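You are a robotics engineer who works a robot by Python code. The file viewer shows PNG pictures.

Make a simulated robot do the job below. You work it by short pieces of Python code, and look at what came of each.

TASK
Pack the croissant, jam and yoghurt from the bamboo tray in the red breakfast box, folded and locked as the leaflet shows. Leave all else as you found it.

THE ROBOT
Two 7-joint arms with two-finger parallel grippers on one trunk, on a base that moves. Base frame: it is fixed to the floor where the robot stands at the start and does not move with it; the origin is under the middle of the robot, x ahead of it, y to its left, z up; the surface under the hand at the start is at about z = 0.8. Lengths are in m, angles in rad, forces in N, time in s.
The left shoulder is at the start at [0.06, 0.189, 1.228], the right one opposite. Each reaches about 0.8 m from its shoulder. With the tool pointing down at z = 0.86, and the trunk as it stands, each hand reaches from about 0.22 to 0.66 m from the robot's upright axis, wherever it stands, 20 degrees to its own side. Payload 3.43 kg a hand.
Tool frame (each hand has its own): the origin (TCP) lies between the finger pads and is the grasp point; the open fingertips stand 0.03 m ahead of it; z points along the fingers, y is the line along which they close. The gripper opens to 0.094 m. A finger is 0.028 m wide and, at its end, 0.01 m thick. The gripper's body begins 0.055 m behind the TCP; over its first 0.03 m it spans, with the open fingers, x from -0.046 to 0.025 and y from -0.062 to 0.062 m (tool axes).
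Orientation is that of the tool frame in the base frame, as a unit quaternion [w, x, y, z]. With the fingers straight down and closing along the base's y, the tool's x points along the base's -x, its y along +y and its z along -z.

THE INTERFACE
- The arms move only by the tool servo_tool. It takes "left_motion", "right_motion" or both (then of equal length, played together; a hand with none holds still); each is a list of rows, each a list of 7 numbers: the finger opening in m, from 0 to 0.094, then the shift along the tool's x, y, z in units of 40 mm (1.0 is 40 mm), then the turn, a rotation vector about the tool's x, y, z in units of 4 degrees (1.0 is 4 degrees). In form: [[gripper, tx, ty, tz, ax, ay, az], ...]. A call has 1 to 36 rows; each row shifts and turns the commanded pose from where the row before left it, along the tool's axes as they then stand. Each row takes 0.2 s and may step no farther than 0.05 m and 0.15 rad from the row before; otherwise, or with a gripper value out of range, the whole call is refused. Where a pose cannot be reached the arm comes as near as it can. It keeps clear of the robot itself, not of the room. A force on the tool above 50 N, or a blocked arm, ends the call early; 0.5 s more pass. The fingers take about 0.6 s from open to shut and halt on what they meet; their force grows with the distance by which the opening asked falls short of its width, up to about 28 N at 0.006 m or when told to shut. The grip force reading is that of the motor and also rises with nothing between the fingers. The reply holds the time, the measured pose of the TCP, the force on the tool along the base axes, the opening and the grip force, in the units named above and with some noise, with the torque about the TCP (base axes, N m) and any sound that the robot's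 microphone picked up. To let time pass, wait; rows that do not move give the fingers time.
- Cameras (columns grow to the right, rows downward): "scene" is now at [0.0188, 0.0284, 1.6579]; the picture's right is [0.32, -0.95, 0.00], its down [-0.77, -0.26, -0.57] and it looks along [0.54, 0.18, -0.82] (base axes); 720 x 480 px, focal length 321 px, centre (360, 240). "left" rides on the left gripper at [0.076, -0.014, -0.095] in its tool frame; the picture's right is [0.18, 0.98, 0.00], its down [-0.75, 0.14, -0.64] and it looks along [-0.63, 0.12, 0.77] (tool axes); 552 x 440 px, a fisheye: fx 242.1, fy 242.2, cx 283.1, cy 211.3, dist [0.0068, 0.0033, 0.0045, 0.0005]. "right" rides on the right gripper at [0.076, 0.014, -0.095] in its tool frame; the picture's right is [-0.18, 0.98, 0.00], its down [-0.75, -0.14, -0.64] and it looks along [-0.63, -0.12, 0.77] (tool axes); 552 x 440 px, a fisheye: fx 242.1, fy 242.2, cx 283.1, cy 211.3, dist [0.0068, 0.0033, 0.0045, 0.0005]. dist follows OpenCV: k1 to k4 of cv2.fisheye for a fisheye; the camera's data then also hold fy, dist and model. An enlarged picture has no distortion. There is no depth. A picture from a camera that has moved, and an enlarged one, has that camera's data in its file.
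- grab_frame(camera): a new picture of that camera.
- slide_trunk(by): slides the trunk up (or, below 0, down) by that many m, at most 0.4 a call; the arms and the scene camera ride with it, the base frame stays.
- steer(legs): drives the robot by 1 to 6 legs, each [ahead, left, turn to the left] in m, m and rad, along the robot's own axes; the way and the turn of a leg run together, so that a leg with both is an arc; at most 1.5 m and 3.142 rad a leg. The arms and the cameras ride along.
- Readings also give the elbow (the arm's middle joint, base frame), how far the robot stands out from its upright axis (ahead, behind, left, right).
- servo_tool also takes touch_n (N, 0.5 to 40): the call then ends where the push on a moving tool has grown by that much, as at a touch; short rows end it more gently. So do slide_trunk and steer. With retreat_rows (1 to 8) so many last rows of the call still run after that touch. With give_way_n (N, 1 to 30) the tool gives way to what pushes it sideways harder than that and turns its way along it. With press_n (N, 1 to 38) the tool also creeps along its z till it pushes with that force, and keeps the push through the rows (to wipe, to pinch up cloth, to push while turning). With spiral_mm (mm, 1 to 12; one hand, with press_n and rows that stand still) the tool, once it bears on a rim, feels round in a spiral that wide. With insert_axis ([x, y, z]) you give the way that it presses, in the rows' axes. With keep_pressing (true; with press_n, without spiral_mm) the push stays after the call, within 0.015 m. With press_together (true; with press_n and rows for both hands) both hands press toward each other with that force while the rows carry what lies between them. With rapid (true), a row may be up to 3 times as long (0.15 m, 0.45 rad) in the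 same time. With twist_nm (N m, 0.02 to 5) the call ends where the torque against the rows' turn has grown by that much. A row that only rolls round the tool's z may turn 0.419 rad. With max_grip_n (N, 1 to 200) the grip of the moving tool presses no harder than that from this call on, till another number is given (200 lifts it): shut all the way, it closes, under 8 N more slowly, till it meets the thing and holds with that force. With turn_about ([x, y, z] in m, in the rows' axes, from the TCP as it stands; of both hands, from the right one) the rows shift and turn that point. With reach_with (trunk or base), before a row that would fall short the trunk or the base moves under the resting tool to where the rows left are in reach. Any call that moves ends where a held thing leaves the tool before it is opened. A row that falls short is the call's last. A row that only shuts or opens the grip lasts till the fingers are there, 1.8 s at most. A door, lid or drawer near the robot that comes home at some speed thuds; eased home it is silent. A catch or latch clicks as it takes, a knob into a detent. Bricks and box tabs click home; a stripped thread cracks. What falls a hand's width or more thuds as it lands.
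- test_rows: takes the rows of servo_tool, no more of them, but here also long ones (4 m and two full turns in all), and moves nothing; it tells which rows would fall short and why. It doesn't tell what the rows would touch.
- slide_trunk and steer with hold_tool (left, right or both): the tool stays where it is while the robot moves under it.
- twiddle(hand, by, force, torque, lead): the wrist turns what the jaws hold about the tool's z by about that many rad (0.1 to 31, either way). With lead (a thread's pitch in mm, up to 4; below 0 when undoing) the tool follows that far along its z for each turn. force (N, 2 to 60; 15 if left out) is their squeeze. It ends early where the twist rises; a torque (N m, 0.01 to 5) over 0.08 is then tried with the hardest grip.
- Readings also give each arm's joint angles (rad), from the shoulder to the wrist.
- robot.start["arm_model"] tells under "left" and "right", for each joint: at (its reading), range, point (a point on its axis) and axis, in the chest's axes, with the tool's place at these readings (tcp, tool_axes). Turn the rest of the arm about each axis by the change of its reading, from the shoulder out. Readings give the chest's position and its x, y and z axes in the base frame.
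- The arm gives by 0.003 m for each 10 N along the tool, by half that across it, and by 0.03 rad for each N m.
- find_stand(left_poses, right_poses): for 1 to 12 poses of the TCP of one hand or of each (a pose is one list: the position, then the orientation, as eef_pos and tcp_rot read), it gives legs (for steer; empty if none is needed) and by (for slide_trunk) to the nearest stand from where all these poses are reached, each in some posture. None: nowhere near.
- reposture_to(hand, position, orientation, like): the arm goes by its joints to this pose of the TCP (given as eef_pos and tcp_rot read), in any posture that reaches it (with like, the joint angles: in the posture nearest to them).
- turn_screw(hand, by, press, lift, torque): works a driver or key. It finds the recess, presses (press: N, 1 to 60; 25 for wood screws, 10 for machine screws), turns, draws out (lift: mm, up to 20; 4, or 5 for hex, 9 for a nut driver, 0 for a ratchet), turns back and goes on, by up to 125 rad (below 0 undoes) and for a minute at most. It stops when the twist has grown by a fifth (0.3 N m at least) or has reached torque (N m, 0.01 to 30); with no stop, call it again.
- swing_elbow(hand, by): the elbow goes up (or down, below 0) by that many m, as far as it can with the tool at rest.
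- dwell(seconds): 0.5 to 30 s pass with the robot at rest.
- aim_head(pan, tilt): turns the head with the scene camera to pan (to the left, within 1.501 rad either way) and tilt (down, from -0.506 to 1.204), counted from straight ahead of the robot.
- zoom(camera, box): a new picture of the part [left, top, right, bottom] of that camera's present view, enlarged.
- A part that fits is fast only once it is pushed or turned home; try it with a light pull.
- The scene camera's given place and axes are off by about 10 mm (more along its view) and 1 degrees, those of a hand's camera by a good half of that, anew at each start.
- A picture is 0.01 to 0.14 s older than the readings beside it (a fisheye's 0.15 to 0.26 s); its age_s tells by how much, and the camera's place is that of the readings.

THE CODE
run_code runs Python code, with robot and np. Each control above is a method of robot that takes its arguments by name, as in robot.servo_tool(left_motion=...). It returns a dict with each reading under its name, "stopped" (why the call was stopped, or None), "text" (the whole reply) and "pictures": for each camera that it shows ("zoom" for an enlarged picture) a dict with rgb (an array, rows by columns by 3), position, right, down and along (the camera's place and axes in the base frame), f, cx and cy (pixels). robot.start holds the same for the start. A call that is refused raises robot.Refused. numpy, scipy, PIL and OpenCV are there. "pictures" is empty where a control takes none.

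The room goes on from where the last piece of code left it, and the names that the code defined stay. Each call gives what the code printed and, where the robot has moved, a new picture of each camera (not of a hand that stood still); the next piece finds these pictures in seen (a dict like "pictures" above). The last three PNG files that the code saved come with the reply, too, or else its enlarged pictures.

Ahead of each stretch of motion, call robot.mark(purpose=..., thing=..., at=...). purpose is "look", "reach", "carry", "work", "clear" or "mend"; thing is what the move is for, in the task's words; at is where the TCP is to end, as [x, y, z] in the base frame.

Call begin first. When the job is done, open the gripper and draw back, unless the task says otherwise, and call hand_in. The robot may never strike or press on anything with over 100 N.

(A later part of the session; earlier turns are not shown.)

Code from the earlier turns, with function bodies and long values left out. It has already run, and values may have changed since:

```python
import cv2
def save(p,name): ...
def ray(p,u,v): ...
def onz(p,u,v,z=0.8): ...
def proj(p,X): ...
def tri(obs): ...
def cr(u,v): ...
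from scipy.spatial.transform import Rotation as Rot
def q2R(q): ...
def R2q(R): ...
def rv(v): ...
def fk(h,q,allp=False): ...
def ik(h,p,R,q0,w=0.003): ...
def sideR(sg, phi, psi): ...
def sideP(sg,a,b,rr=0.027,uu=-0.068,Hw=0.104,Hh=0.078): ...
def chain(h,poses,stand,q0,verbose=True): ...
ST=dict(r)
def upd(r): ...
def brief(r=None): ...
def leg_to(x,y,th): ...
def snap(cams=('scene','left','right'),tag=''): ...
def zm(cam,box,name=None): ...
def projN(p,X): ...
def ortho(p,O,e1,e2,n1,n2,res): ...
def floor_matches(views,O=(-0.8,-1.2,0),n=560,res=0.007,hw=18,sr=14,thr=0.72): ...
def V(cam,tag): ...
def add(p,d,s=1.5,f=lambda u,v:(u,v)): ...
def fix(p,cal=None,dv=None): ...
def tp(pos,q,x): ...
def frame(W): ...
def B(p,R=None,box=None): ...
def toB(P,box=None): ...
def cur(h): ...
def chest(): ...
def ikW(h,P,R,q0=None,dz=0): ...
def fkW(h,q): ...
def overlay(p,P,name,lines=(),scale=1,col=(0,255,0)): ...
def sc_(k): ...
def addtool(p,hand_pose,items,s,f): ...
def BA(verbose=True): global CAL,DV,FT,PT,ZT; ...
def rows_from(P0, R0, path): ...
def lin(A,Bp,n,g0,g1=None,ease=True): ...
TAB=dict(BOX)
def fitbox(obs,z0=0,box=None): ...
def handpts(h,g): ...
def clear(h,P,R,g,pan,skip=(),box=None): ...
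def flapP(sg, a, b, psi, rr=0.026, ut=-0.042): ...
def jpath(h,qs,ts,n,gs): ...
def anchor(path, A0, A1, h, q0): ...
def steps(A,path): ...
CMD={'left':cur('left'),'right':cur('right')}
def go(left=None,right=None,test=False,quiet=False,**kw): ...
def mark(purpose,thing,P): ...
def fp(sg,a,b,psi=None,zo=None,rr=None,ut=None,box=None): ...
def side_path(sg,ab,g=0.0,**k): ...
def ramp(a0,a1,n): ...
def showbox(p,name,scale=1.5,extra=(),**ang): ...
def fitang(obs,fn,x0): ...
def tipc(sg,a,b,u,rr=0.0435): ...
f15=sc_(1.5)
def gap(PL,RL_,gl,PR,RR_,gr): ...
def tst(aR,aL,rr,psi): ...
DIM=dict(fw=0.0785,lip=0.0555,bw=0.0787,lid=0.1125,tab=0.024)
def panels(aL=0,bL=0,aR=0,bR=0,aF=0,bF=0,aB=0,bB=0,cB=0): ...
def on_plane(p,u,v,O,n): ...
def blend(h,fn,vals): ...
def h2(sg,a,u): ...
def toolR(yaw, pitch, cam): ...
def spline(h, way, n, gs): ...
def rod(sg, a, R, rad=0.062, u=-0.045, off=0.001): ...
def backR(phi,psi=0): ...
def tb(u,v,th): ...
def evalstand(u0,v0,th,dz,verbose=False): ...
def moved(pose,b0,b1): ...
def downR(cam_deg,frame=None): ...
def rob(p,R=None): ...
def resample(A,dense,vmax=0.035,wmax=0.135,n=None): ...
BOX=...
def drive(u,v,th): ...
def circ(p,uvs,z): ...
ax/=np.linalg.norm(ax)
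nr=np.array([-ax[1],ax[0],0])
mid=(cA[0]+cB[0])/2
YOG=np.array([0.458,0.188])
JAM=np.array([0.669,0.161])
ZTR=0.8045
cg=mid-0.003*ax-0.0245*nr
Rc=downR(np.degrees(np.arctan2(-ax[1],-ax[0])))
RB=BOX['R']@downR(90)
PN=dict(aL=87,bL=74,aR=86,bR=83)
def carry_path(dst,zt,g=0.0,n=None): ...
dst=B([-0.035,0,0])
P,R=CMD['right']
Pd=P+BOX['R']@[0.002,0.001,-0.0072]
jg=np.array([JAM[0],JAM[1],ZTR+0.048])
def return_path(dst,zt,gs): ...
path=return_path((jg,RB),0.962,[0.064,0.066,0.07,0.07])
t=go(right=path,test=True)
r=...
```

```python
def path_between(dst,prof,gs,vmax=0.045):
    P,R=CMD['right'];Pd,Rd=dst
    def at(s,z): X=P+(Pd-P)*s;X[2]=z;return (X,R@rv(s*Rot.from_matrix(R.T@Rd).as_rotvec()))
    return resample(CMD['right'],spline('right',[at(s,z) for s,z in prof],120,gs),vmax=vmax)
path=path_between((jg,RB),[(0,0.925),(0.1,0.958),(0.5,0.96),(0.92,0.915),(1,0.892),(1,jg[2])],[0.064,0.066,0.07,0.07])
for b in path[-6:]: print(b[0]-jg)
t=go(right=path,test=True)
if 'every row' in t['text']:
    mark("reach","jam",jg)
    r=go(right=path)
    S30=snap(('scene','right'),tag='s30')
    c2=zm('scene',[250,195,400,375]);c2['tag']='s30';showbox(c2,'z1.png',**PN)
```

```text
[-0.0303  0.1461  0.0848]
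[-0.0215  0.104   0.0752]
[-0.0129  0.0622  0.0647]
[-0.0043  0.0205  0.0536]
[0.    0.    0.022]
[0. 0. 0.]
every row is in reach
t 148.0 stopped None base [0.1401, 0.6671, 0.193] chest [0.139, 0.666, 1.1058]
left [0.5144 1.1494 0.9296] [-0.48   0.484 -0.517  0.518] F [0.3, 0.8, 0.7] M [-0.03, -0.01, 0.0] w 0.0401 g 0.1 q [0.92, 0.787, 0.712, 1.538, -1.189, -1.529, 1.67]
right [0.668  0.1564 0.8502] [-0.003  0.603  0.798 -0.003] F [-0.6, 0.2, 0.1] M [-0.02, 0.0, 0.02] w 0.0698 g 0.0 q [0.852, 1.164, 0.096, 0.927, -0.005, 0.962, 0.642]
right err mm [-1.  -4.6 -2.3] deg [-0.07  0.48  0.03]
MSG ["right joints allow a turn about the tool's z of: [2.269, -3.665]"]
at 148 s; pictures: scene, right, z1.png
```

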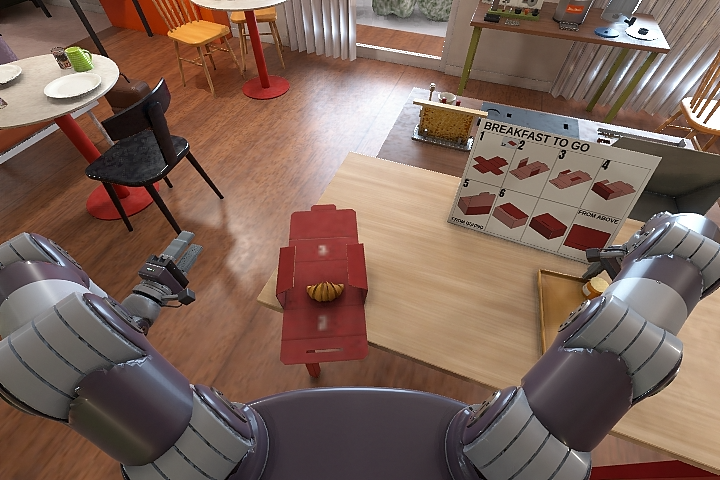

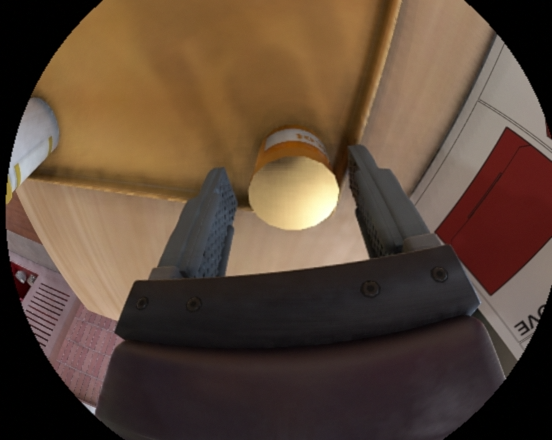

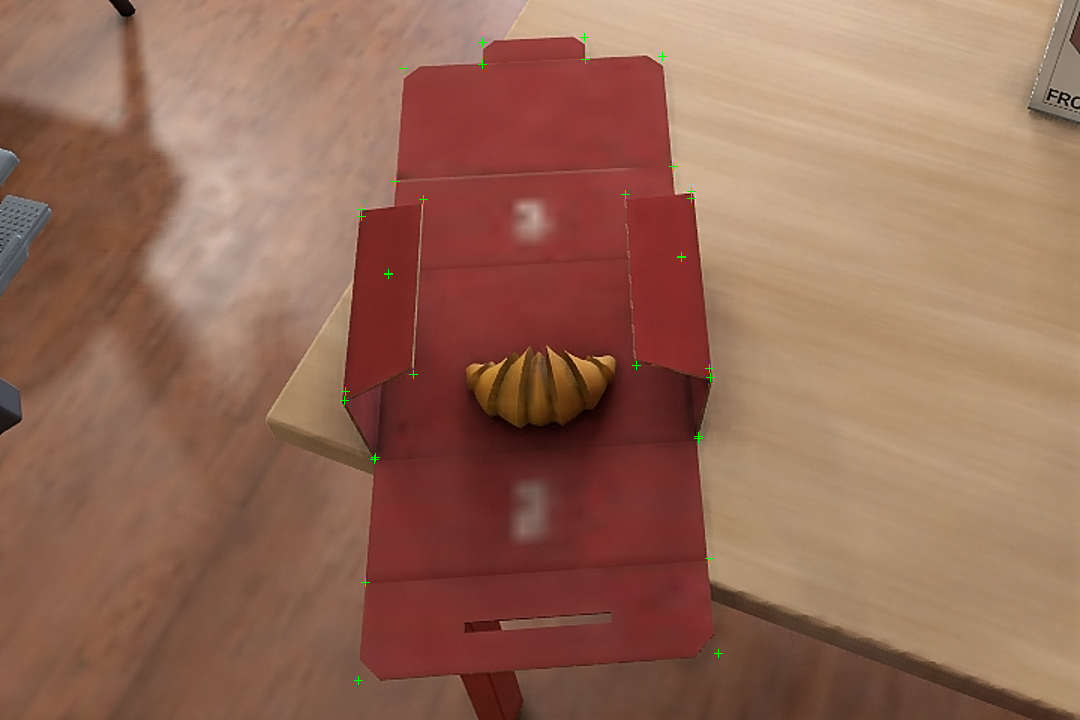

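```python
def resync(h,k=0.7):
    P,R=cur(h);Pc,Rc_=CMD[h];CMD[h]=(Pc+k*(P-Pc),rv(k*Rot.from_matrix(R@Rc_.T).as_rotvec())@Rc_)
cj,rj=circ(S30['right'],[(248.5,195),(293,156),(338,188),(294,230),(262,167),(326,166),(262,220),(327,217)],0.850);print(cj,rj)
resync('right')
jg=np.array([cj[0],cj[1],0.851])
mark("reach","jam",jg)
r=go(right=[(jg,RB,0.056),(jg,RB,0.0)],max_grip_n=12)
resync('right',0.4)
dst=B([0.036,-0.039,0]);dst[2]=r['right_eef_pos'][2]-0.0027+0.005
path=path_between((dst,RB),[(0,0.878),(0.1,0.912),(0.5,0.962),(0.92,0.968),(1,0.935),(1,dst[2])],[0,0],vmax=0.04)
for b in path[-8:]: print(toB(b[0]),clear('right',b[0],b[1],0.044,panels(**PN)))
t=go(right=path,test=True)
```

```text
[0.67  0.161] 0.02209756398131893
t 149.7 stopped None base [0.1401, 0.6671, 0.193] chest [0.139, 0.666, 1.1058]
left [0.5144 1.1494 0.9296] [-0.48   0.484 -0.517  0.518] F [1.2, -0.3, 0.0] M [-0.02, 0.02, 0.0] w 0.0401 g 0.2 q [0.92, 0.787, 0.712, 1.538, -1.189, -1.529, 1.67]
right [0.6687 0.1613 0.8537] [-0.002  0.603  0.798 -0.001] F [-0.3, -0.4, 0.7] M [0.0, 0.02, -0.01] w 0.0437 g 10.6 q [0.846, 1.15, 0.103, 0.942, 0.0, 0.948, 0.644]
right err mm [-1.3  0.3  2.7] deg [0.05 0.25 0.03]
MSG ["right joints allow a turn about the tool's z of: [2.269, -3.665]"]
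[ 0.0065 -0.2005  0.1666] R0:101 R1:101 table:138
[ 0.0135 -0.1618  0.1672] R0:74 R1:74 table:138
[ 0.0206 -0.123   0.1676] R1:61 R0:62 base:138
[ 0.0277 -0.0842  0.167 ] R1:53 R0:61 base:137
[ 0.0341 -0.0495  0.1505] R1:36 R0:61 L1:104
[ 0.036  -0.039   0.1149] R1:10 R0:54 base:85
[ 0.036  -0.039   0.0755] R1:12 base:45 B0:45
[ 0.036  -0.039   0.0557] R1:12 base:26 B0:26
every row is in reach
at 150 s; pictures: scene, right
```

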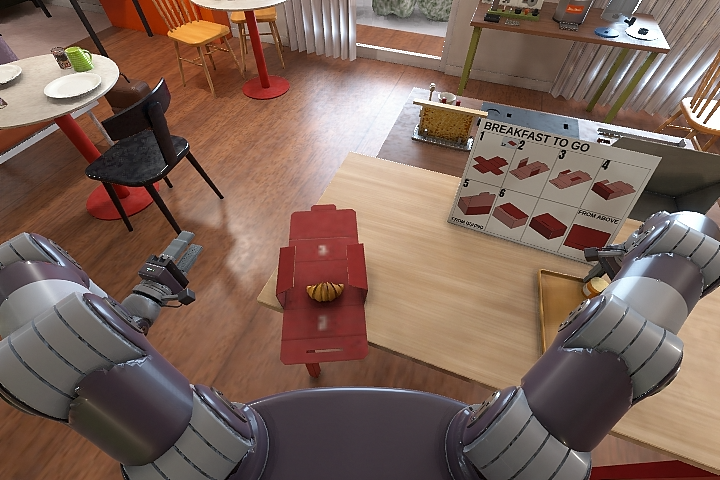

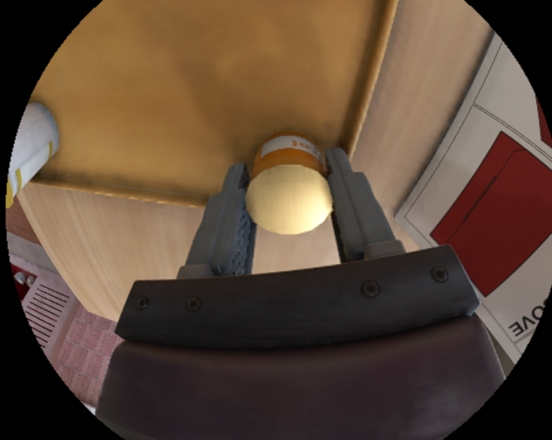

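```python
zj=dst[2];over=B([0.036,-0.028,0]);over[2]=0.88
P,R=CMD['right']
def at(s,z,Pd): X=P+(Pd-P)*s;X[2]=z;return (X,RB)
way=[at(s,z,over) for s,z in [(0,0.878),(0.1,0.912),(0.5,0.962),(0.92,0.968),(1,0.94),(1,0.878)]]
dst=B([0.036,-0.040,0]);dst[2]=zj
path=resample(CMD['right'],spline('right',way,120,[0,0]),vmax=0.04)+[((over+dst)/2,RB,0.0),(dst,RB,0.0)]
t=go(right=path,test=True)
if 'every row' in t['text']:
    mark("carry","jam",dst)
    r=go(right=path);print(toB(cur('right')[0]))
```

```text
every row is in reach
t 155.4 stopped None base [0.1401, 0.6671, 0.193] chest [0.1393, 0.6675, 1.1068]
left [0.5132 1.1506 0.9295] [-0.48   0.484 -0.517  0.518] F [-0.6, -0.7, -0.1] M [0.03, -0.03, -0.01] w 0.0401 g 0.0 q [0.92, 0.785, 0.712, 1.541, -1.187, -1.531, 1.669]
right [0.6079 0.8138 0.852 ] [ 0.002  0.603  0.798 -0.001] F [0.1, -0.1, -0.4] M [0.02, -0.01, -0.01] w 0.0434 g 11.2 q [-0.513, 0.888, 0.284, 1.227, -0.003, 0.738, 2.007]
right err mm [ 0.3  2.9 -4. ] deg [-0.23 -0.11  0.03]
MSG ["right joints allow a turn about the tool's z of: [0.873, -4.887]"]
[ 0.037  -0.0373  0.0517]
at 155 s; pictures: scene, right
```

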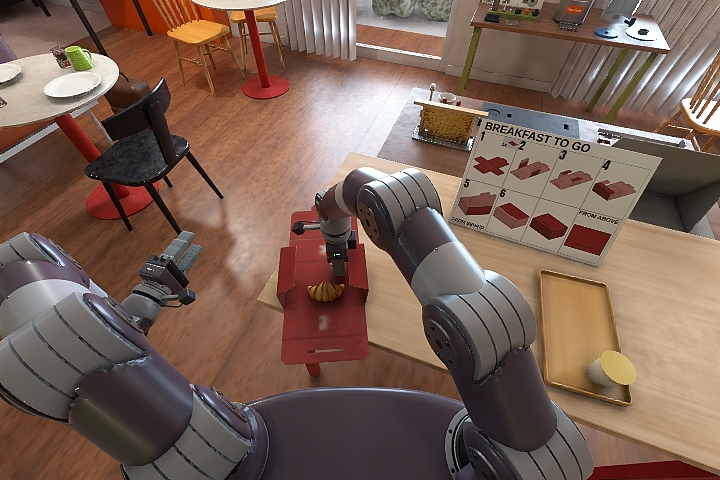

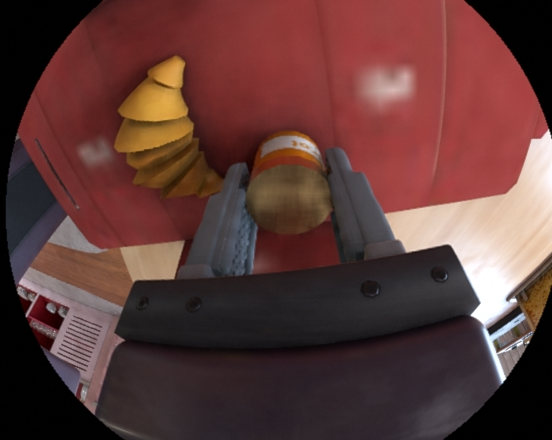

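```python
resync('right',0.8)
P,R=CMD['right'];Pd=P+BOX['R']@[0,-0.003,-0.0025]
mark("carry","jam",Pd)
r=go(right=[(Pd,R,0.0),(Pd,R,0.058)],quiet=True);print(r['right_eef_pos'],r['right_contact_force'])
yg=np.array([YOG[0],YOG[1],0.879])
path=path_between((yg,RB),[(0,0.925),(0.1,0.955),(0.5,0.96),(0.92,0.945),(1,0.922),(1,yg[2])],[0.058,0.06,0.094,0.094,0.094])
for b in path[:4]: print(toB(b[0]),clear('right',*b,panels(**PN)))
t=go(right=path[:-2],test=True)
if 'every row' in t['text']:
    mark("reach","yoghurt",yg)
    r=go(right=path[:-2])
    S31=snap(('scene','right'),tag='s31')
    c2=zm('scene',[250,195,400,375]);c2['tag']='s31';showbox(c2,'z1.png',**PN)
```

```text
right err mm [ 2.3 -0.6  1.9] deg [-0.07  0.14  0.01]
MSG ["right joints allow a turn about the tool's z of: [0.873, -4.887]"]
[0.611, 0.8097, 0.8522] [-0.4, -0.7, -0.3]
[ 0.0368 -0.0408  0.0716] R1:9 base:42 B0:42
[ 0.0368 -0.0408  0.1147] R1:8 R0:52 base:85
[ 0.0248 -0.0622  0.1449] R1:30 R0:49 L1:115
[ 0.0043 -0.0985  0.1549] R1:44 R0:49 base:125
every row is in reach
t 160.5 stopped None base [0.1401, 0.6671, 0.193] chest [0.1399, 0.6651, 1.1064]
left [0.5134 1.1495 0.9282] [-0.48   0.484 -0.517  0.518] F [0.1, 0.1, 0.5] M [0.01, 0.04, 0.02] w 0.0401 g 0.2 q [0.918, 0.789, 0.71, 1.538, -1.187, -1.529, 1.672]
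right [0.4588 0.2034 0.936 ] [ 0.     0.603  0.798 -0.001] F [-0.7, -0.5, 0.0] M [-0.01, 0.01, 0.02] w 0.0935 g 0.1 q [1.103, 0.325, 0.449, 1.778, -0.002, 0.59, 0.389]
right err mm [-2.9  0.1  0.5] deg [-0.08  0.07  0.03]
MSG ["right joints allow a turn about the tool's z of: [2.618, -3.316]"]
at 161 s; pictures: scene, right, z1.png
```

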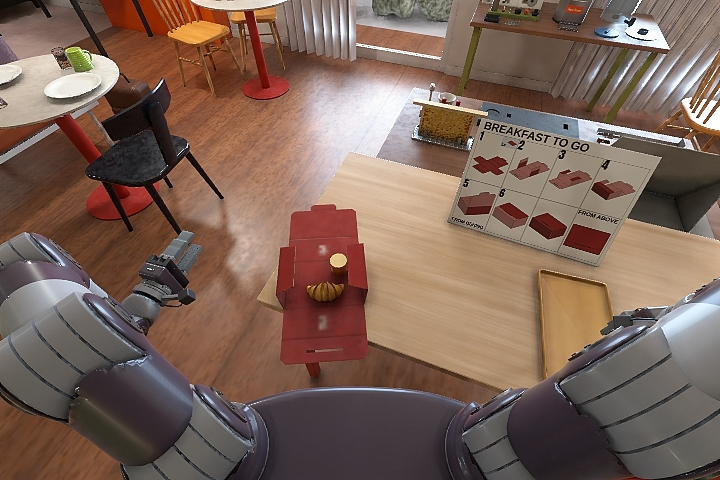

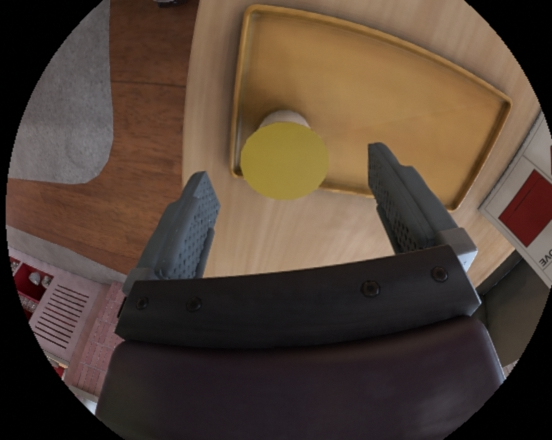

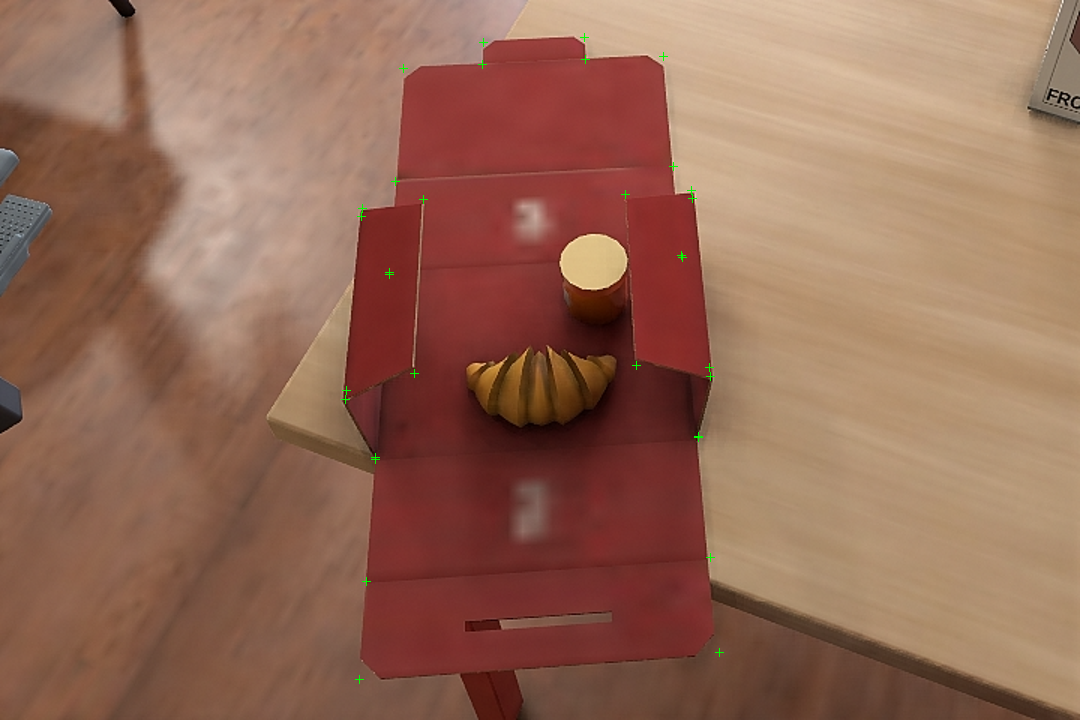

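```python
im=S31['right']['rgb'].astype(int)
m=((im[...,0]>140)&(im[...,1]>125)&(im[...,2]<85)&(im[...,1]>0.85*im[...,0])).astype(np.uint8);m[:,:230]=0;m[:,340:]=0;m[:115]=0;m[210:]=0
cn=max(cv2.findContours(m,cv2.RETR_EXTERNAL,cv2.CHAIN_APPROX_NONE)[0],key=len)[:,0,:]
cy_,ry=circ(S31['right'],cn[::5],0.868);print(cy_,ry)
print('jam in box',toB(onz(fix(c2),*f15(593.5,262),0.8473)))
resync('right',0.7)
yg=np.array([cy_[0],cy_[1],0.879])
path=spline('right',[(yg+[0,0,0.03],RB),(yg,RB)],5,[0.094,0.094,0.088])
mark("reach","yoghurt",yg)
r=go(right=path+[(yg,RB,0.0)],max_grip_n=12)
```

```text
[0.4625 0.1839] 0.02644739057062888
jam in box [ 0.0366 -0.0402  0.047 ]
t 163.6 stopped None base [0.1401, 0.6671, 0.193] chest [0.1397, 0.6652, 1.1065]
left [0.5132 1.1496 0.9283] [-0.48   0.484 -0.517  0.518] F [0.4, 0.7, 0.3] M [-0.02, -0.01, -0.01] w 0.0401 g 0.1 q [0.918, 0.789, 0.71, 1.538, -1.187, -1.529, 1.672]
right [0.4641 0.1833 0.8781] [0.    0.603 0.798 0.   ] F [-0.7, -0.1, 1.4] M [0.04, 0.06, 0.02] w 0.0609 g 10.1 q [1.129, 0.496, 0.489, 1.667, 0.0, 0.49, 0.363]
right err mm [ 1.6 -0.6 -0.9] deg [0.   0.   0.03]
MSG ["right joints allow a turn about the tool's z of: [2.618, -3.316]"]
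at 164 s; pictures: scene, right
```

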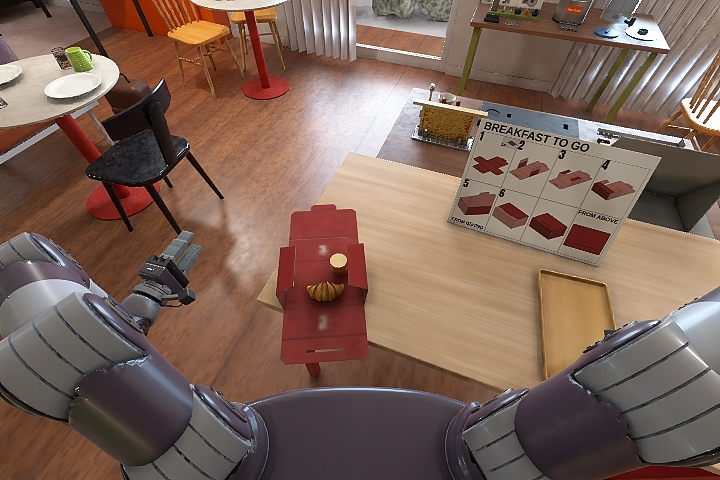

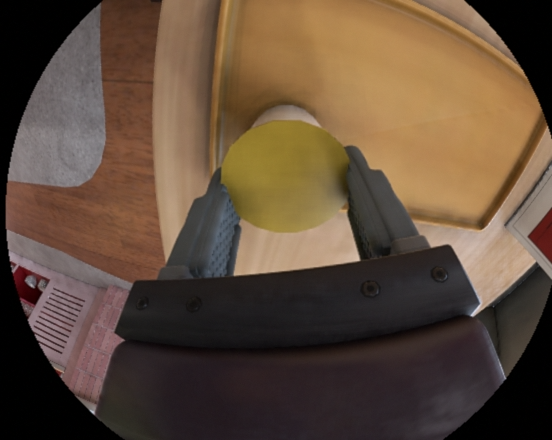

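```python
g1=zm('right',[200,90,375,250],'z1.png')
p=dict(seen['right']);p['cam']='right'
cy_,ry=circ(p,[(221,180),(232,146),(255,127),(286,120),(320,128),(343,147),(340,209),(318,226),(284,232),(250,224)],0.868)
P,R=cur('right');print(cy_,ry,R.T@(np.r_[cy_,0.868]-P))
```

```text
[0.4619 0.1896] 0.034047778498273035 [ 0.0067 -0.0004  0.0101]
at 164 s; pictures: z1.png
```

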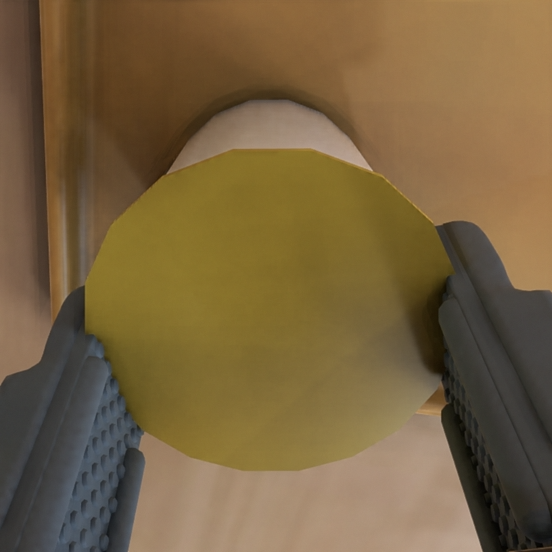

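```python
resync('right',0.7)
dst=B([0.027,0.0143,0]);dst[2]=0.8781-0.0027+0.006
path=path_between((dst,RB),[(0,0.912),(0.1,0.955),(0.5,0.985),(0.93,0.985),(1,0.955),(1,dst[2])],[0,0],vmax=0.036)
for b in path[-8:]: print(toB(b[0]),clear('right',b[0],b[1],0.061,panels(**PN)),round(gap(*cur('left'),0.04,b[0],b[1],0.06),3))
t=go(right=path,test=True)
if 'every row' in t['text']:
    mark("carry","yoghurt",dst)
    r=go(right=path);print(toB(cur('right')[0]))
```

```text
[-0.0376 -0.1187  0.1847] R1:77 R0:79 base:155 0.284
[-0.0219 -0.0864  0.1847] R1:71 R0:79 L1:150 0.257
[-0.0063 -0.0541  0.1847] R1:70 R0:87 L1:122 0.234
[ 0.0094 -0.0219  0.1838] R1:75 L1:96 R0:105 0.213
[0.0233 0.0067 0.168 ] L1:64 R1:77 L0:104 0.19
[0.027  0.0143 0.135 ] L1:38 R1:67 L0:82 0.173
[0.027  0.0143 0.0991] L1:35 R1:64 base:69 0.164
[0.027  0.0143 0.0811] L1:36 base:51 B0:51 0.162
right hand would fall short: row 21 (row 21: joint 6 at its end (1 is at the shoulder); short by 0.007 m and 0.0 rad; another posture of the arm reaches the last pose; with reach_with the robot looks for a place from which the rows are in reach)
at 164 s; pictures: scene
```

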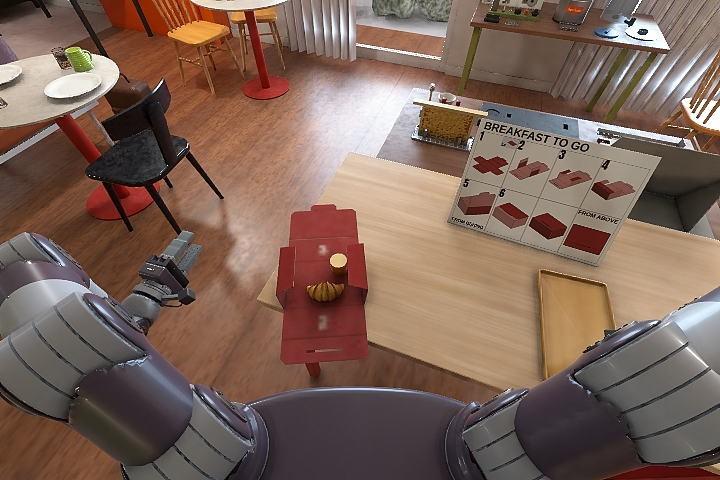

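```python
path=path_between((dst,RB),[(0,0.912),(0.1,0.955),(0.5,0.983),(0.86,0.981),(0.94,0.968),(1,0.936),(1,dst[2])],[0,0],vmax=0.036)
for b in path[-8:]: print(toB(b[0])+[0,0.0067,-0.0736])
t=go(right=path,test=True)
if 'every row' in t['text']:
    mark("carry","yoghurt",dst)
    r=go(right=path);print(toB(cur('right')[0]))
```

```text
[-0.0426 -0.1222  0.1082]
[-0.0272 -0.0905  0.1076]
[-0.0118 -0.0589  0.1067]
[ 0.0031 -0.0281  0.0989]
[0.0173 0.001  0.0853]
[0.027  0.021  0.0603]
[0.027  0.021  0.0251]
[0.027  0.021  0.0075]
every row is in reach
t 169.4 stopped None base [0.1401, 0.6671, 0.193] chest [0.1396, 0.6681, 1.1066]
left [0.5137 1.1509 0.9288] [-0.479  0.484 -0.517  0.518] F [0.9, 0.3, -0.3] M [0.0, 0.03, -0.02] w 0.0401 g 0.1 q [0.92, 0.785, 0.712, 1.541, -1.187, -1.531, 1.669]
right [0.5875 0.8597 0.8824] [0.    0.603 0.798 0.   ] F [0.5, 0.3, -2.0] M [0.03, 0.01, 0.03] w 0.0612 g 10.1 q [-0.607, 0.881, 0.267, 1.145, 0.0, 0.848, 2.1]
right err mm [ 3.3 -1.   1. ] deg [0.   0.   0.03]
MSG ["right joints allow a turn about the tool's z of: [0.873, -5.061]"]
[0.0299 0.0124 0.0821]
at 169 s; pictures: scene, right
```

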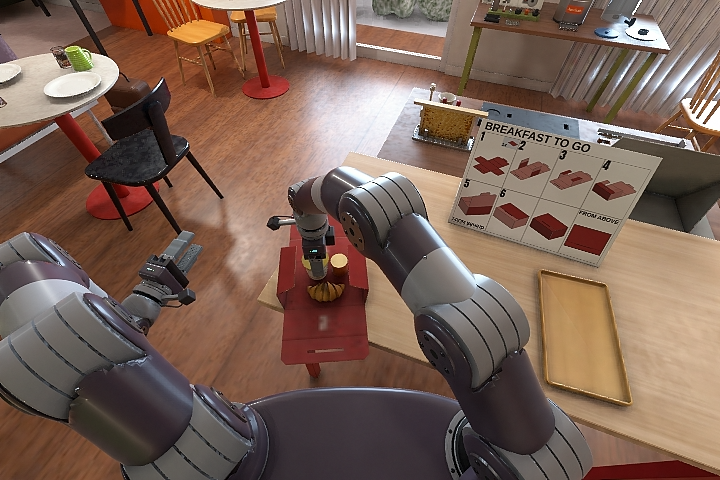

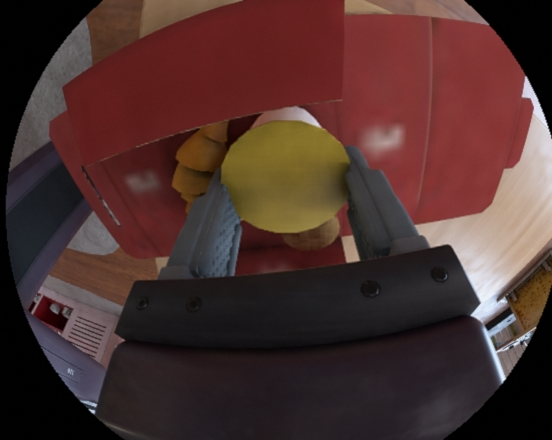

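```python
resync('right',0.8)
P,R=CMD['right'];Pd=P+BOX['R']@[-0.0025,0.002,-0.007]
mark("carry","yoghurt",Pd)
r=go(right=[(Pd,R,0.0),(Pd,R,0.0),(Pd,R,0.078)],quiet=True);print(r['right_eef_pos'],r['right_contact_force'])
FS2=(-0.60,0.32,-15)
def to_stand(pose,st):
    o=B([st[0],st[1],0],box=TAB);o[2]=0;Rs=TAB['R']@rv([0,0,np.radians(st[2])])
    return Rs.T@(pose[0]-o),Rs.T@pose[1]
pp,Rp_=to_stand(B([-0.275,-0.02,0.16],toolR(0,10,'L')),FS2);print(pp)
hov=rob(pp,Rp_)
top=(CMD['right'][0]+[0,0,0.058]-0.006*BOX['R'][:,0]*0,CMD['right'][1])
q0=np.array(ST['right_joint angles']);q1,e=ikW('right',*top);qg,e2=ikW('right',*hov,q0=[1.0,0.7,0.8,1.6,-1.6,-1.4,1.55]);print(q1,e,qg,e2)
qa=np.array([-0.35,0.50,0.42,1.45,0,0.55,2.05]);qb=np.array([0.15,0.45,0.60,1.62,-0.02,-0.1,1.9]);qc=np.array([0.62,0.50,0.72,1.72,-0.65,-0.85,1.7])
dense=anchor(jpath('right',[q1,qa,qb,qc,qg],[0,0.17,0.42,0.68,1],100,[0.078,0.04,0.004]),top,hov,'right',q1)
path=resample(CMD['right'],lin(CMD['right'],top,10,0.078,ease=False)+dense,vmax=0.042,wmax=0.145)
print(len(path),steps(CMD['right'],path))
for b in path[::2]: print(toB(b[0],TAB),clear('right',*b,panels(**PN)),round(gap(*cur('left'),0.04,*b),3))
t=go(right=path,test=True)
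```

```text
right err mm [1.1 0.4 1.7] deg [-0.09  0.07  0.01]
MSG ["right joints allow a turn about the tool's z of: [0.873, -5.061]"]
[0.585, 0.8615, 0.8769] [-0.4, -0.2, -0.4]
[ 0.3088 -0.3478  0.9603]
[-0.6155  0.8472  0.1332  1.2289  0.0002  0.931   2.1057] 0.00015931993792629934 [ 1.2555  0.523   0.7299  1.7878 -1.9605 -1.4345  1.6656] 3.462953167593426e-05
23 [0.0404 0.1396]
[-0.1322  0.062   0.0952] L1:35 R1:64 base:65 0.163
[-0.1043  0.0301  0.1409] R1:36 L1:74 R0:75 0.215
[-0.0586 -0.0362  0.1456] R1:28 R0:31 base:108 0.294
[-0.015  -0.1034  0.1346] R0:55 R1:55 table:94 0.37
[ 0.0237 -0.1725  0.1184] table:76 R1:129 R0:129 0.442
[ 0.0539 -0.2459  0.1032] table:60 R0:179 R1:179 0.502
[ 0.0729 -0.3237  0.0933] table:51 R0:223 R1:223 0.555
[ 0.0713 -0.3771  0.0957] table:58 R0:256 R1:256 0.59
[ 0.0476 -0.398   0.1076] table:75 R0:273 R1:273 0.613
[-0.0007 -0.4081  0.1254] table:98 R0:296 R1:298 0.625
[-0.0728 -0.4151  0.1456] table:111 R0:319 R1:320 0.646
[-0.1316 -0.4199  0.16  ] table:121 R0:311 R1:313 0.643
every row is in reach
at 170 s; pictures: scene, right
```

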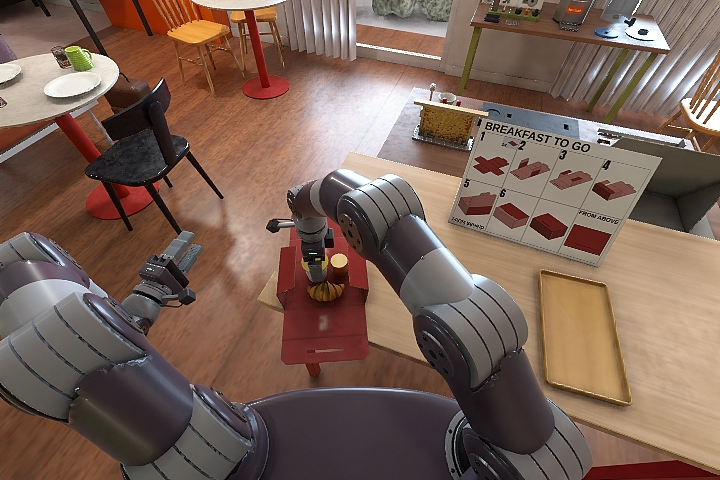

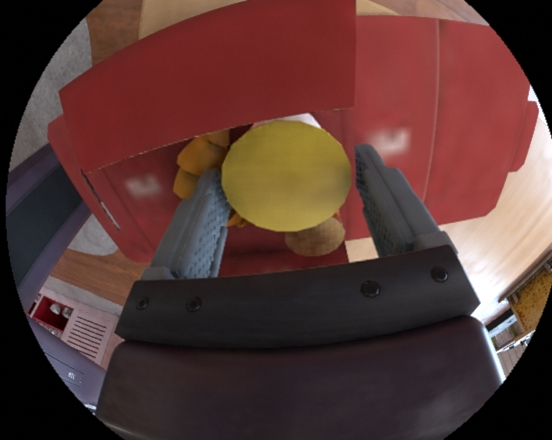

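```python
qa=np.array([-0.35,0.36,0.46,1.62,0,0.50,2.05]);qb=np.array([0.15,0.16,0.68,1.92,-0.02,-0.15,1.9]);qc=np.array([0.62,0.26,0.78,1.93,-0.70,-0.85,1.7])
dense=anchor(jpath('right',[q1,qa,qb,qc,qg],[0,0.17,0.42,0.68,1],100,[0.078,0.04,0.004]),top,hov,'right',q1)
path=resample(CMD['right'],lin(CMD['right'],top,10,0.078,ease=False)+dense,vmax=0.042,wmax=0.145)
for b in path[::2]: print(toB(b[0],TAB),clear('right',*b,panels(**PN)))
t=go(right=path,test=True)
mn=min(float(clear('right',*b,panels(**PN)).split()[0].split(':')[1]) for b in path)
if 'every row' in t['text'] and mn>20:
    mark("clear","yoghurt",hov[0])
    r=go(right=path);resync('right',0.7)
    S32=snap(('scene',),tag='s32')
    c2=zm('scene',[250,195,400,375]);c2['tag']='s32';showbox(c2,'z1.png',**PN)
    mark("reach","front wall of the box",B([-0.275,-0.02,0.16]))
    r=drive(*FS2)
    S33=snap(tag='s33')
```

```text
[-0.1322  0.062   0.0951] L1:35 R1:64 base:65
[-0.1141  0.0245  0.1435] R1:37 R0:75 L1:76
[-0.0916 -0.0522  0.1533] R1:37 R0:40 base:117
[-0.071  -0.1301  0.1481] R0:62 R1:62 table:109
[-0.0472 -0.2065  0.137 ] table:95 R0:132 R1:132
[-0.023  -0.283   0.1282] table:85 R1:195 R0:195
[-0.0009 -0.344   0.1283] table:87 R0:224 R1:224
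[ 0.0066 -0.367   0.1346] table:98 R0:240 R1:241
[-0.0051 -0.3792  0.1429] table:111 R0:263 R1:264
[-0.0438 -0.3942  0.1511] table:122 R0:303 R1:305
[-0.1121 -0.4146  0.1583] table:121 R0:310 R1:311
every row is in reach
t 176.1 stopped None base [0.1401, 0.6671, 0.193] chest [0.1391, 0.6648, 1.1106]
left [0.514  1.1496 0.929 ] [-0.48   0.484 -0.517  0.518] F [-0.4, 0.0, -0.5] M [0.01, 0.0, 0.03] w 0.0401 g 0.1 q [0.918, 0.787, 0.737, 1.51, -1.187, -1.527, 1.674]
right [0.5086 0.3861 0.9585] [0.219 0.257 0.72  0.606] F [0.5, 0.3, 1.0] M [0.03, 0.0, 0.01] w 0.0042 g 0.0 q [1.258, 0.508, 0.778, 1.759, -1.957, -1.436, 1.658]
right err mm [-1.2  1.1 -1.8] deg [ 0.05 -0.33 -0.26]
MSG ["right joints allow a turn about the tool's z of: [1.396, -4.887]"]
leg [-0.03748429763106788, 0.5287283810167143, -0.6103543286539452]
t 179.3 stopped None base [0.1524, 1.1857, -0.4] chest [0.1545, 1.18, 1.1097]
left [0.737  1.3703 0.9307] [ 0.308 -0.31   0.637 -0.635] F [-0.2, 0.9, -0.3] M [-0.03, 0.01, 0.01] w 0.0401 g 0.1 q [0.918, 0.787, 0.737, 1.51, -1.187, -1.527, 1.674]
right [0.3031 0.7413 0.9589] [0.387 0.458 0.613 0.515] F [0.3, -0.6, -0.4] M [0.01, 0.0, 0.02] w 0.0042 g 0.1 q [1.258, 0.508, 0.778, 1.759, -1.957, -1.435, 1.658]
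stand [-0.6088  0.3158 -0.0003] -14.005670211845988
at 179 s; pictures: scene, right, left, z1.png
```

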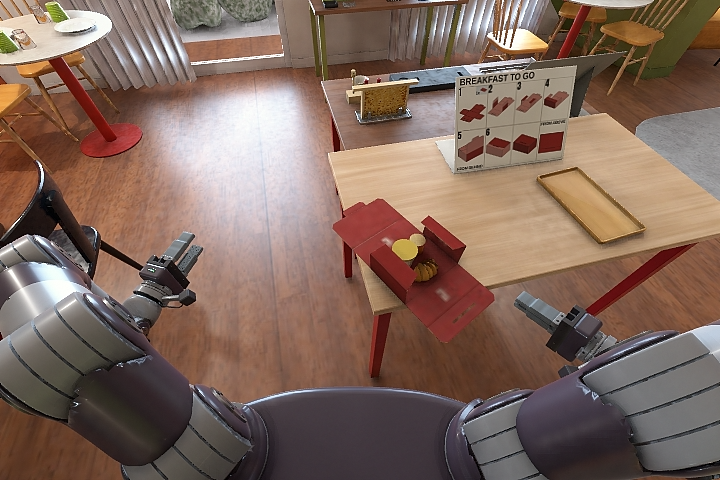

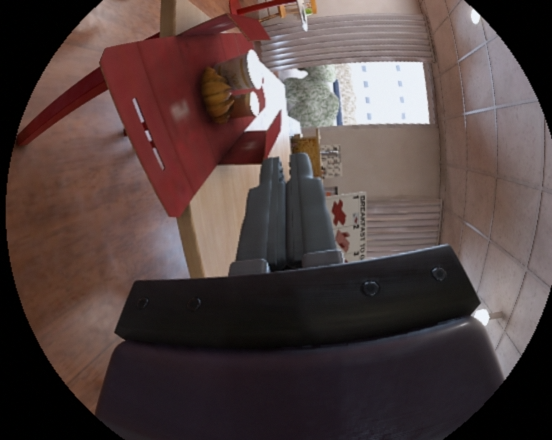

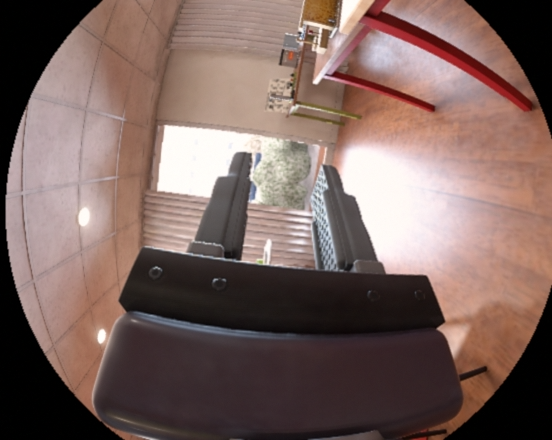

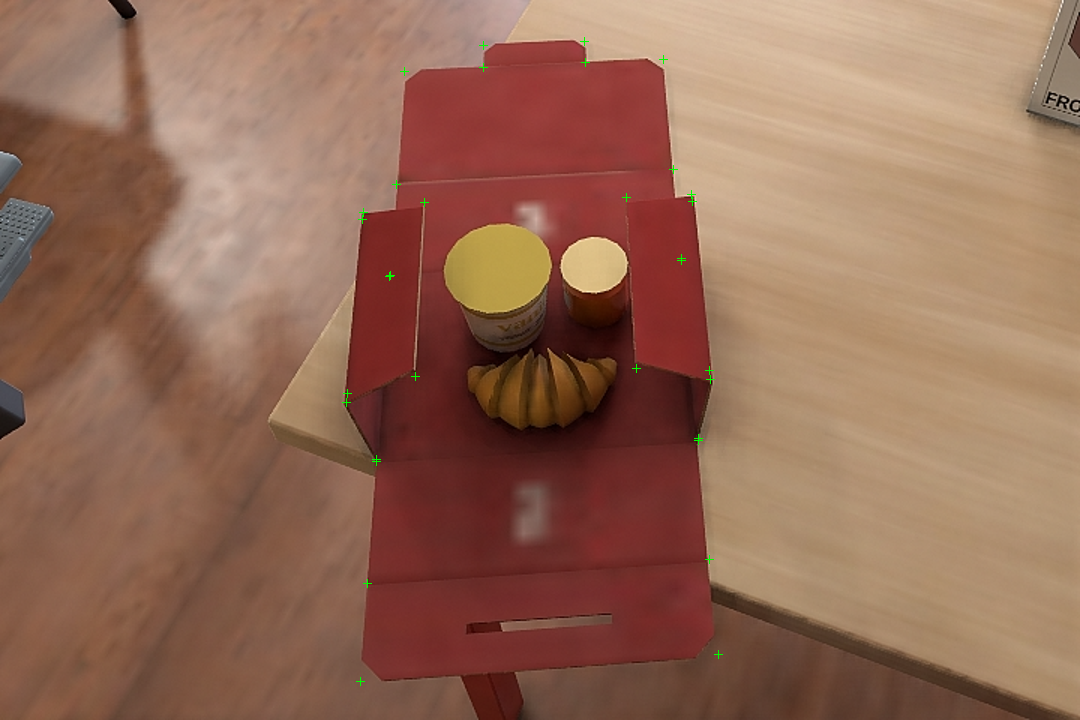

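```python
c2=zm('scene',[325,190,505,350]);c2['tag']='s33';showbox(c2,'z1.png',**PN)
resync('left',0.8);resync('right',0.8)
H1F=np.array([-0.0702,0,0]);H1B=np.array([0.0688,0,0])
def frontpts(a,b):
    a=np.radians(a);ph=a+np.radians(b)
    H=H1F+DIM['fw']*np.array([-np.cos(a),0,np.sin(a)]);d=np.array([-np.cos(ph),0,np.sin(ph)]);n=np.array([-np.sin(ph),0,-np.cos(ph)])
    return H,d,n
def lip_touch(a,b,d,sig,g,v=-0.062,off=0.001):
    # the upper fingertip bears on the lip's outer face, d from its crease
    R=toolR(0,sig,'L');H,e,n=frontpts(a,b);up=1 if R[2,1]>0 else -1
    C=np.array([[0,up*g/2,.03],[0,up*(g/2+.0105),.03]])@R.T
    ctr=C.mean(0);P=H+e*d-ctr;P=P+n*(off-((P+C-H)@n).min());P[1]=v
    return P,R
G=0.07
sw=[]
for s in np.linspace(0,1,61)[1:]:
    if s<0.62: a=-4+92*s/0.62;b=max(0,0.37*a)
    else: a=88;b=32.6+(87-32.6)*(s-0.62)/0.38
    sig=np.interp(a+b,[0,25,135,180],[0,0,45,48]);sw.append((a,b,sig,(*B(*lip_touch(a,b,0.043,sig,G)),G)))
s0=lip_touch(-5,0,0.043,0,G)
appR=resample(CMD['right'],spline('right',[B(s0[0]+[-0.045,0.01,0.09],toolR(0,4,'L')),B(s0[0]+[-0.035,0,0.012],s0[1]),B(s0[0]+[-0.015,0,0],s0[1]),B(*s0)],80,[0.01,G,G]),vmax=0.03)
def backpts(a,b,c=0):
    a=np.radians(a);p1=a+np.radians(b);p2=p1+np.radians(c);e=lambda t:np.array([np.cos(t),0,np.sin(t)])
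    H2=H1B+DIM['bw']*e(a);H3=H2+DIM['lid']*e(p1);return H2,H3,e(p1),e(p2)
def lid_pinch(a,b,rp=0.052,vt=0.080,zo=0.001):
    H2,_,e,_=backpts(a,b);R=backR(a+b);P=H2+e*rp+[0,vt+0.03,zo];return P,R
l0=lid_pinch(0,0)
appL=resample(CMD['left'],spline('left',[B(l0[0]+[0,0.12,0.03],backR(0)@rv([0,0.15,0])),B(l0[0]+[0,0.045,0.0],l0[1]),B(*l0)],80,[0.04,0.04,0.03,0.02]),vmax=0.035)
print(len(appL),len(appR))
for b in appL: print('L',toB(b[0]),clear('left',*b,panels(**PN)))
for b in appR: print('R',toB(b[0]),clear('right',*b,panels(**PN)))
for a,b,sig,x in sw[::6]+sw[-1:]: print(round(a),round(b),round(sig),toB(x[0]),clear('right',*x,panels(aF=a,bF=b,**PN)))
swp=resample(appR[-1][:2],[x[3] for x in sw],vmax=0.018,wmax=0.1);print(len(swp))
t=go(left=appL,right=(appR+swp)[:36],test=True)
```

```text
13 10
L [0.3018 0.4512 0.1248] B1:335 B0:367 table:372
L [0.2821 0.4259 0.1137] B1:305 B0:333 table:345
L [0.2648 0.3992 0.1022] B1:275 B0:298 table:310
L [0.2497 0.3713 0.0903] B1:245 B0:264 table:275
L [0.2367 0.3424 0.0781] B1:215 B0:230 table:241
L [0.2255 0.313  0.0657] B1:185 B0:196 table:208
L [0.2156 0.283  0.0532] B1:154 B0:163 table:175
L [0.2066 0.2529 0.0406] B1:122 B0:131 table:142
L [0.1985 0.2227 0.0276] B1:90 B0:100 table:111
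L [0.1977 0.1927 0.012 ] B1:61 B0:71 table:83
L [0.2    0.1608 0.0014] B1:32 B0:49 table:55
L [0.2001 0.1269 0.001 ] B1:10 table:24 B0:39
L [0.2001 0.11   0.001 ] table:9 B1:9 B0:39
R [-0.2751 -0.0277  0.1455] F1:130 F0:158 table:161
R [-0.2731 -0.0346  0.1189] F1:99 F0:133 table:135
R [-0.2709 -0.0409  0.0921] F1:70 table:112 F0:113
R [-0.2683 -0.0464  0.0653] F1:46 table:95 F0:98
R [-0.2654 -0.0512  0.0383] F1:36 table:86 F0:91
R [-0.263  -0.0551  0.0111] F1:41 table:81 F0:92
R [-0.2609 -0.0585 -0.0162] F1:33 table:77 F0:85
R [-0.2556 -0.0617 -0.043 ] F1:23 table:70 F0:79
R [-0.2336 -0.062  -0.057 ] F1:12 table:50 F0:58
R [-0.2198 -0.062  -0.057 ] F1:12 table:37 F0:45
-2 0 0 [-0.2206 -0.062  -0.0497] F1:1 table:38 F0:44
13 5 0 [-0.2184 -0.062  -0.0146] F1:2 table:36 F0:44
28 10 6 [-0.2094 -0.062   0.022 ] F1:2 table:31 F0:42
43 16 14 [-0.192  -0.062   0.0554] F1:2 table:23 F0:41
58 21 22 [-0.1663 -0.062   0.0813] F1:2 table:30 F0:40
73 27 30 [-0.1353 -0.062   0.0975] F1:2 F0:38 R1:41
88 32 39 [-0.1023 -0.062   0.1032] F1:2 R1:27 F0:29
88 46 45 [-0.0932 -0.062   0.1015] F1:2 R1:21 F0:25
88 61 46 [-0.0871 -0.062   0.0953] F1:2 R1:14 F0:20
88 75 47 [-0.0826 -0.062   0.0876] F1:1 R1:5 F0:17
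88 87 48 [-0.0804 -0.062   0.0805] R1:0 F1:1 F0:16
16
every row is in reach
at 179 s; pictures: scene, z1.png
```

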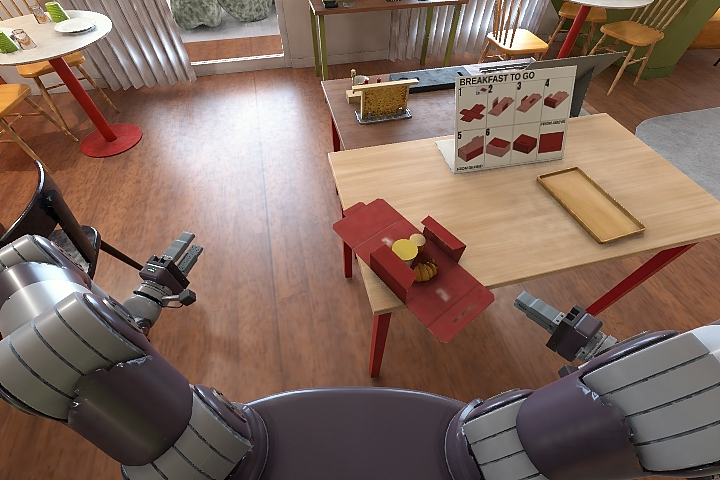

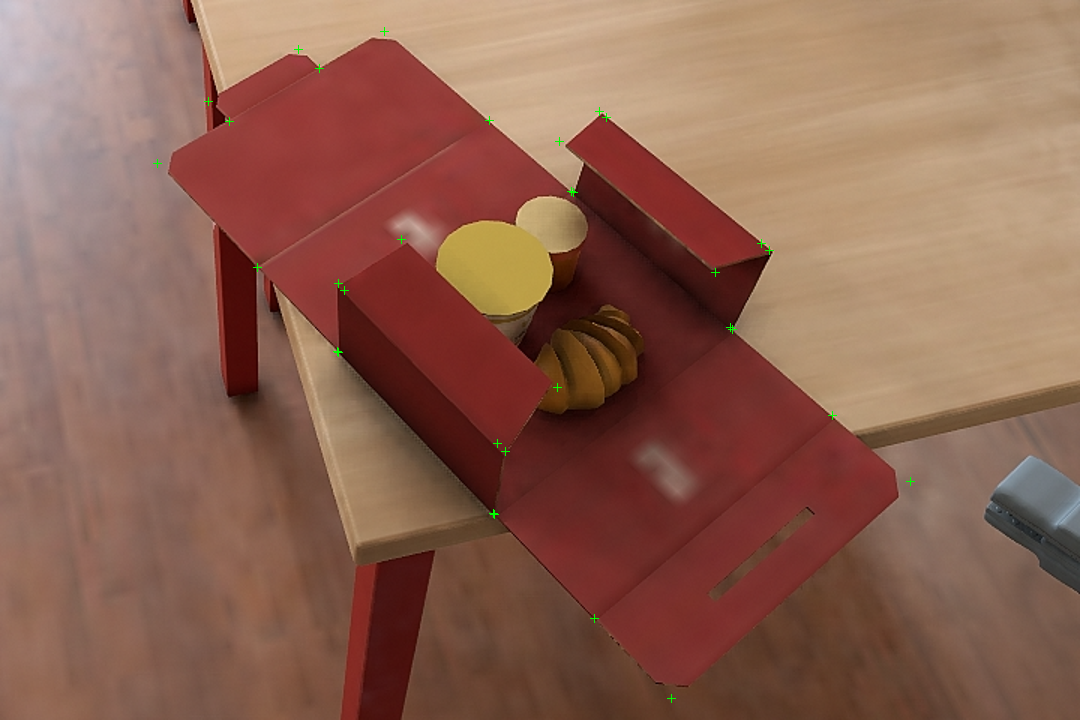

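```python
mark("reach","lid and front wall of the box",appR[-1][0])
r=go(left=appL,right=appR)
print(toB(cur('left')[0]),toB(cur('right')[0]))
S34=snap(tag='s34')
c2=zm('scene',[290,190,530,380]);c2['tag']='s34';showbox(c2,'z1.png',**PN)
```

```text
t 183.2 stopped None base [0.1523, 1.1856, -0.398] chest [0.1555, 1.1794, 1.1095]
left [0.7249 1.0002 0.8028] [ 0.097 -0.097  0.7   -0.7  ] F [-0.8, 0.2, 0.4] M [0.0, 0.05, 0.01] w 0.0205 g 0.0 q [0.07, 1.41, 0.496, 0.939, -0.984, -1.405, 1.813]
right [0.3694 0.7187 0.7446] [0.427 0.428 0.564 0.563] F [0.2, -0.4, -0.5] M [0.0, 0.03, 0.05] w 0.0702 g 0.1 q [1.066, 1.473, 0.637, 0.997, -1.74, -1.576, 1.604]
left err mm [0.3 0.2 1.5] deg [ 0.    0.   -0.04]
right err mm [ 1.9 -1.3  1.3] deg [-0.02  0.11 -0.19]
MSG ["left joints allow a turn about the tool's z of: [5.061, -1.222]", "right joints allow a turn about the tool's z of: [1.396, -4.887]"]
[0.2004 0.1101 0.0025] [-0.2184 -0.0638 -0.0557]
at 183 s; pictures: scene, right, left, z1.png
```

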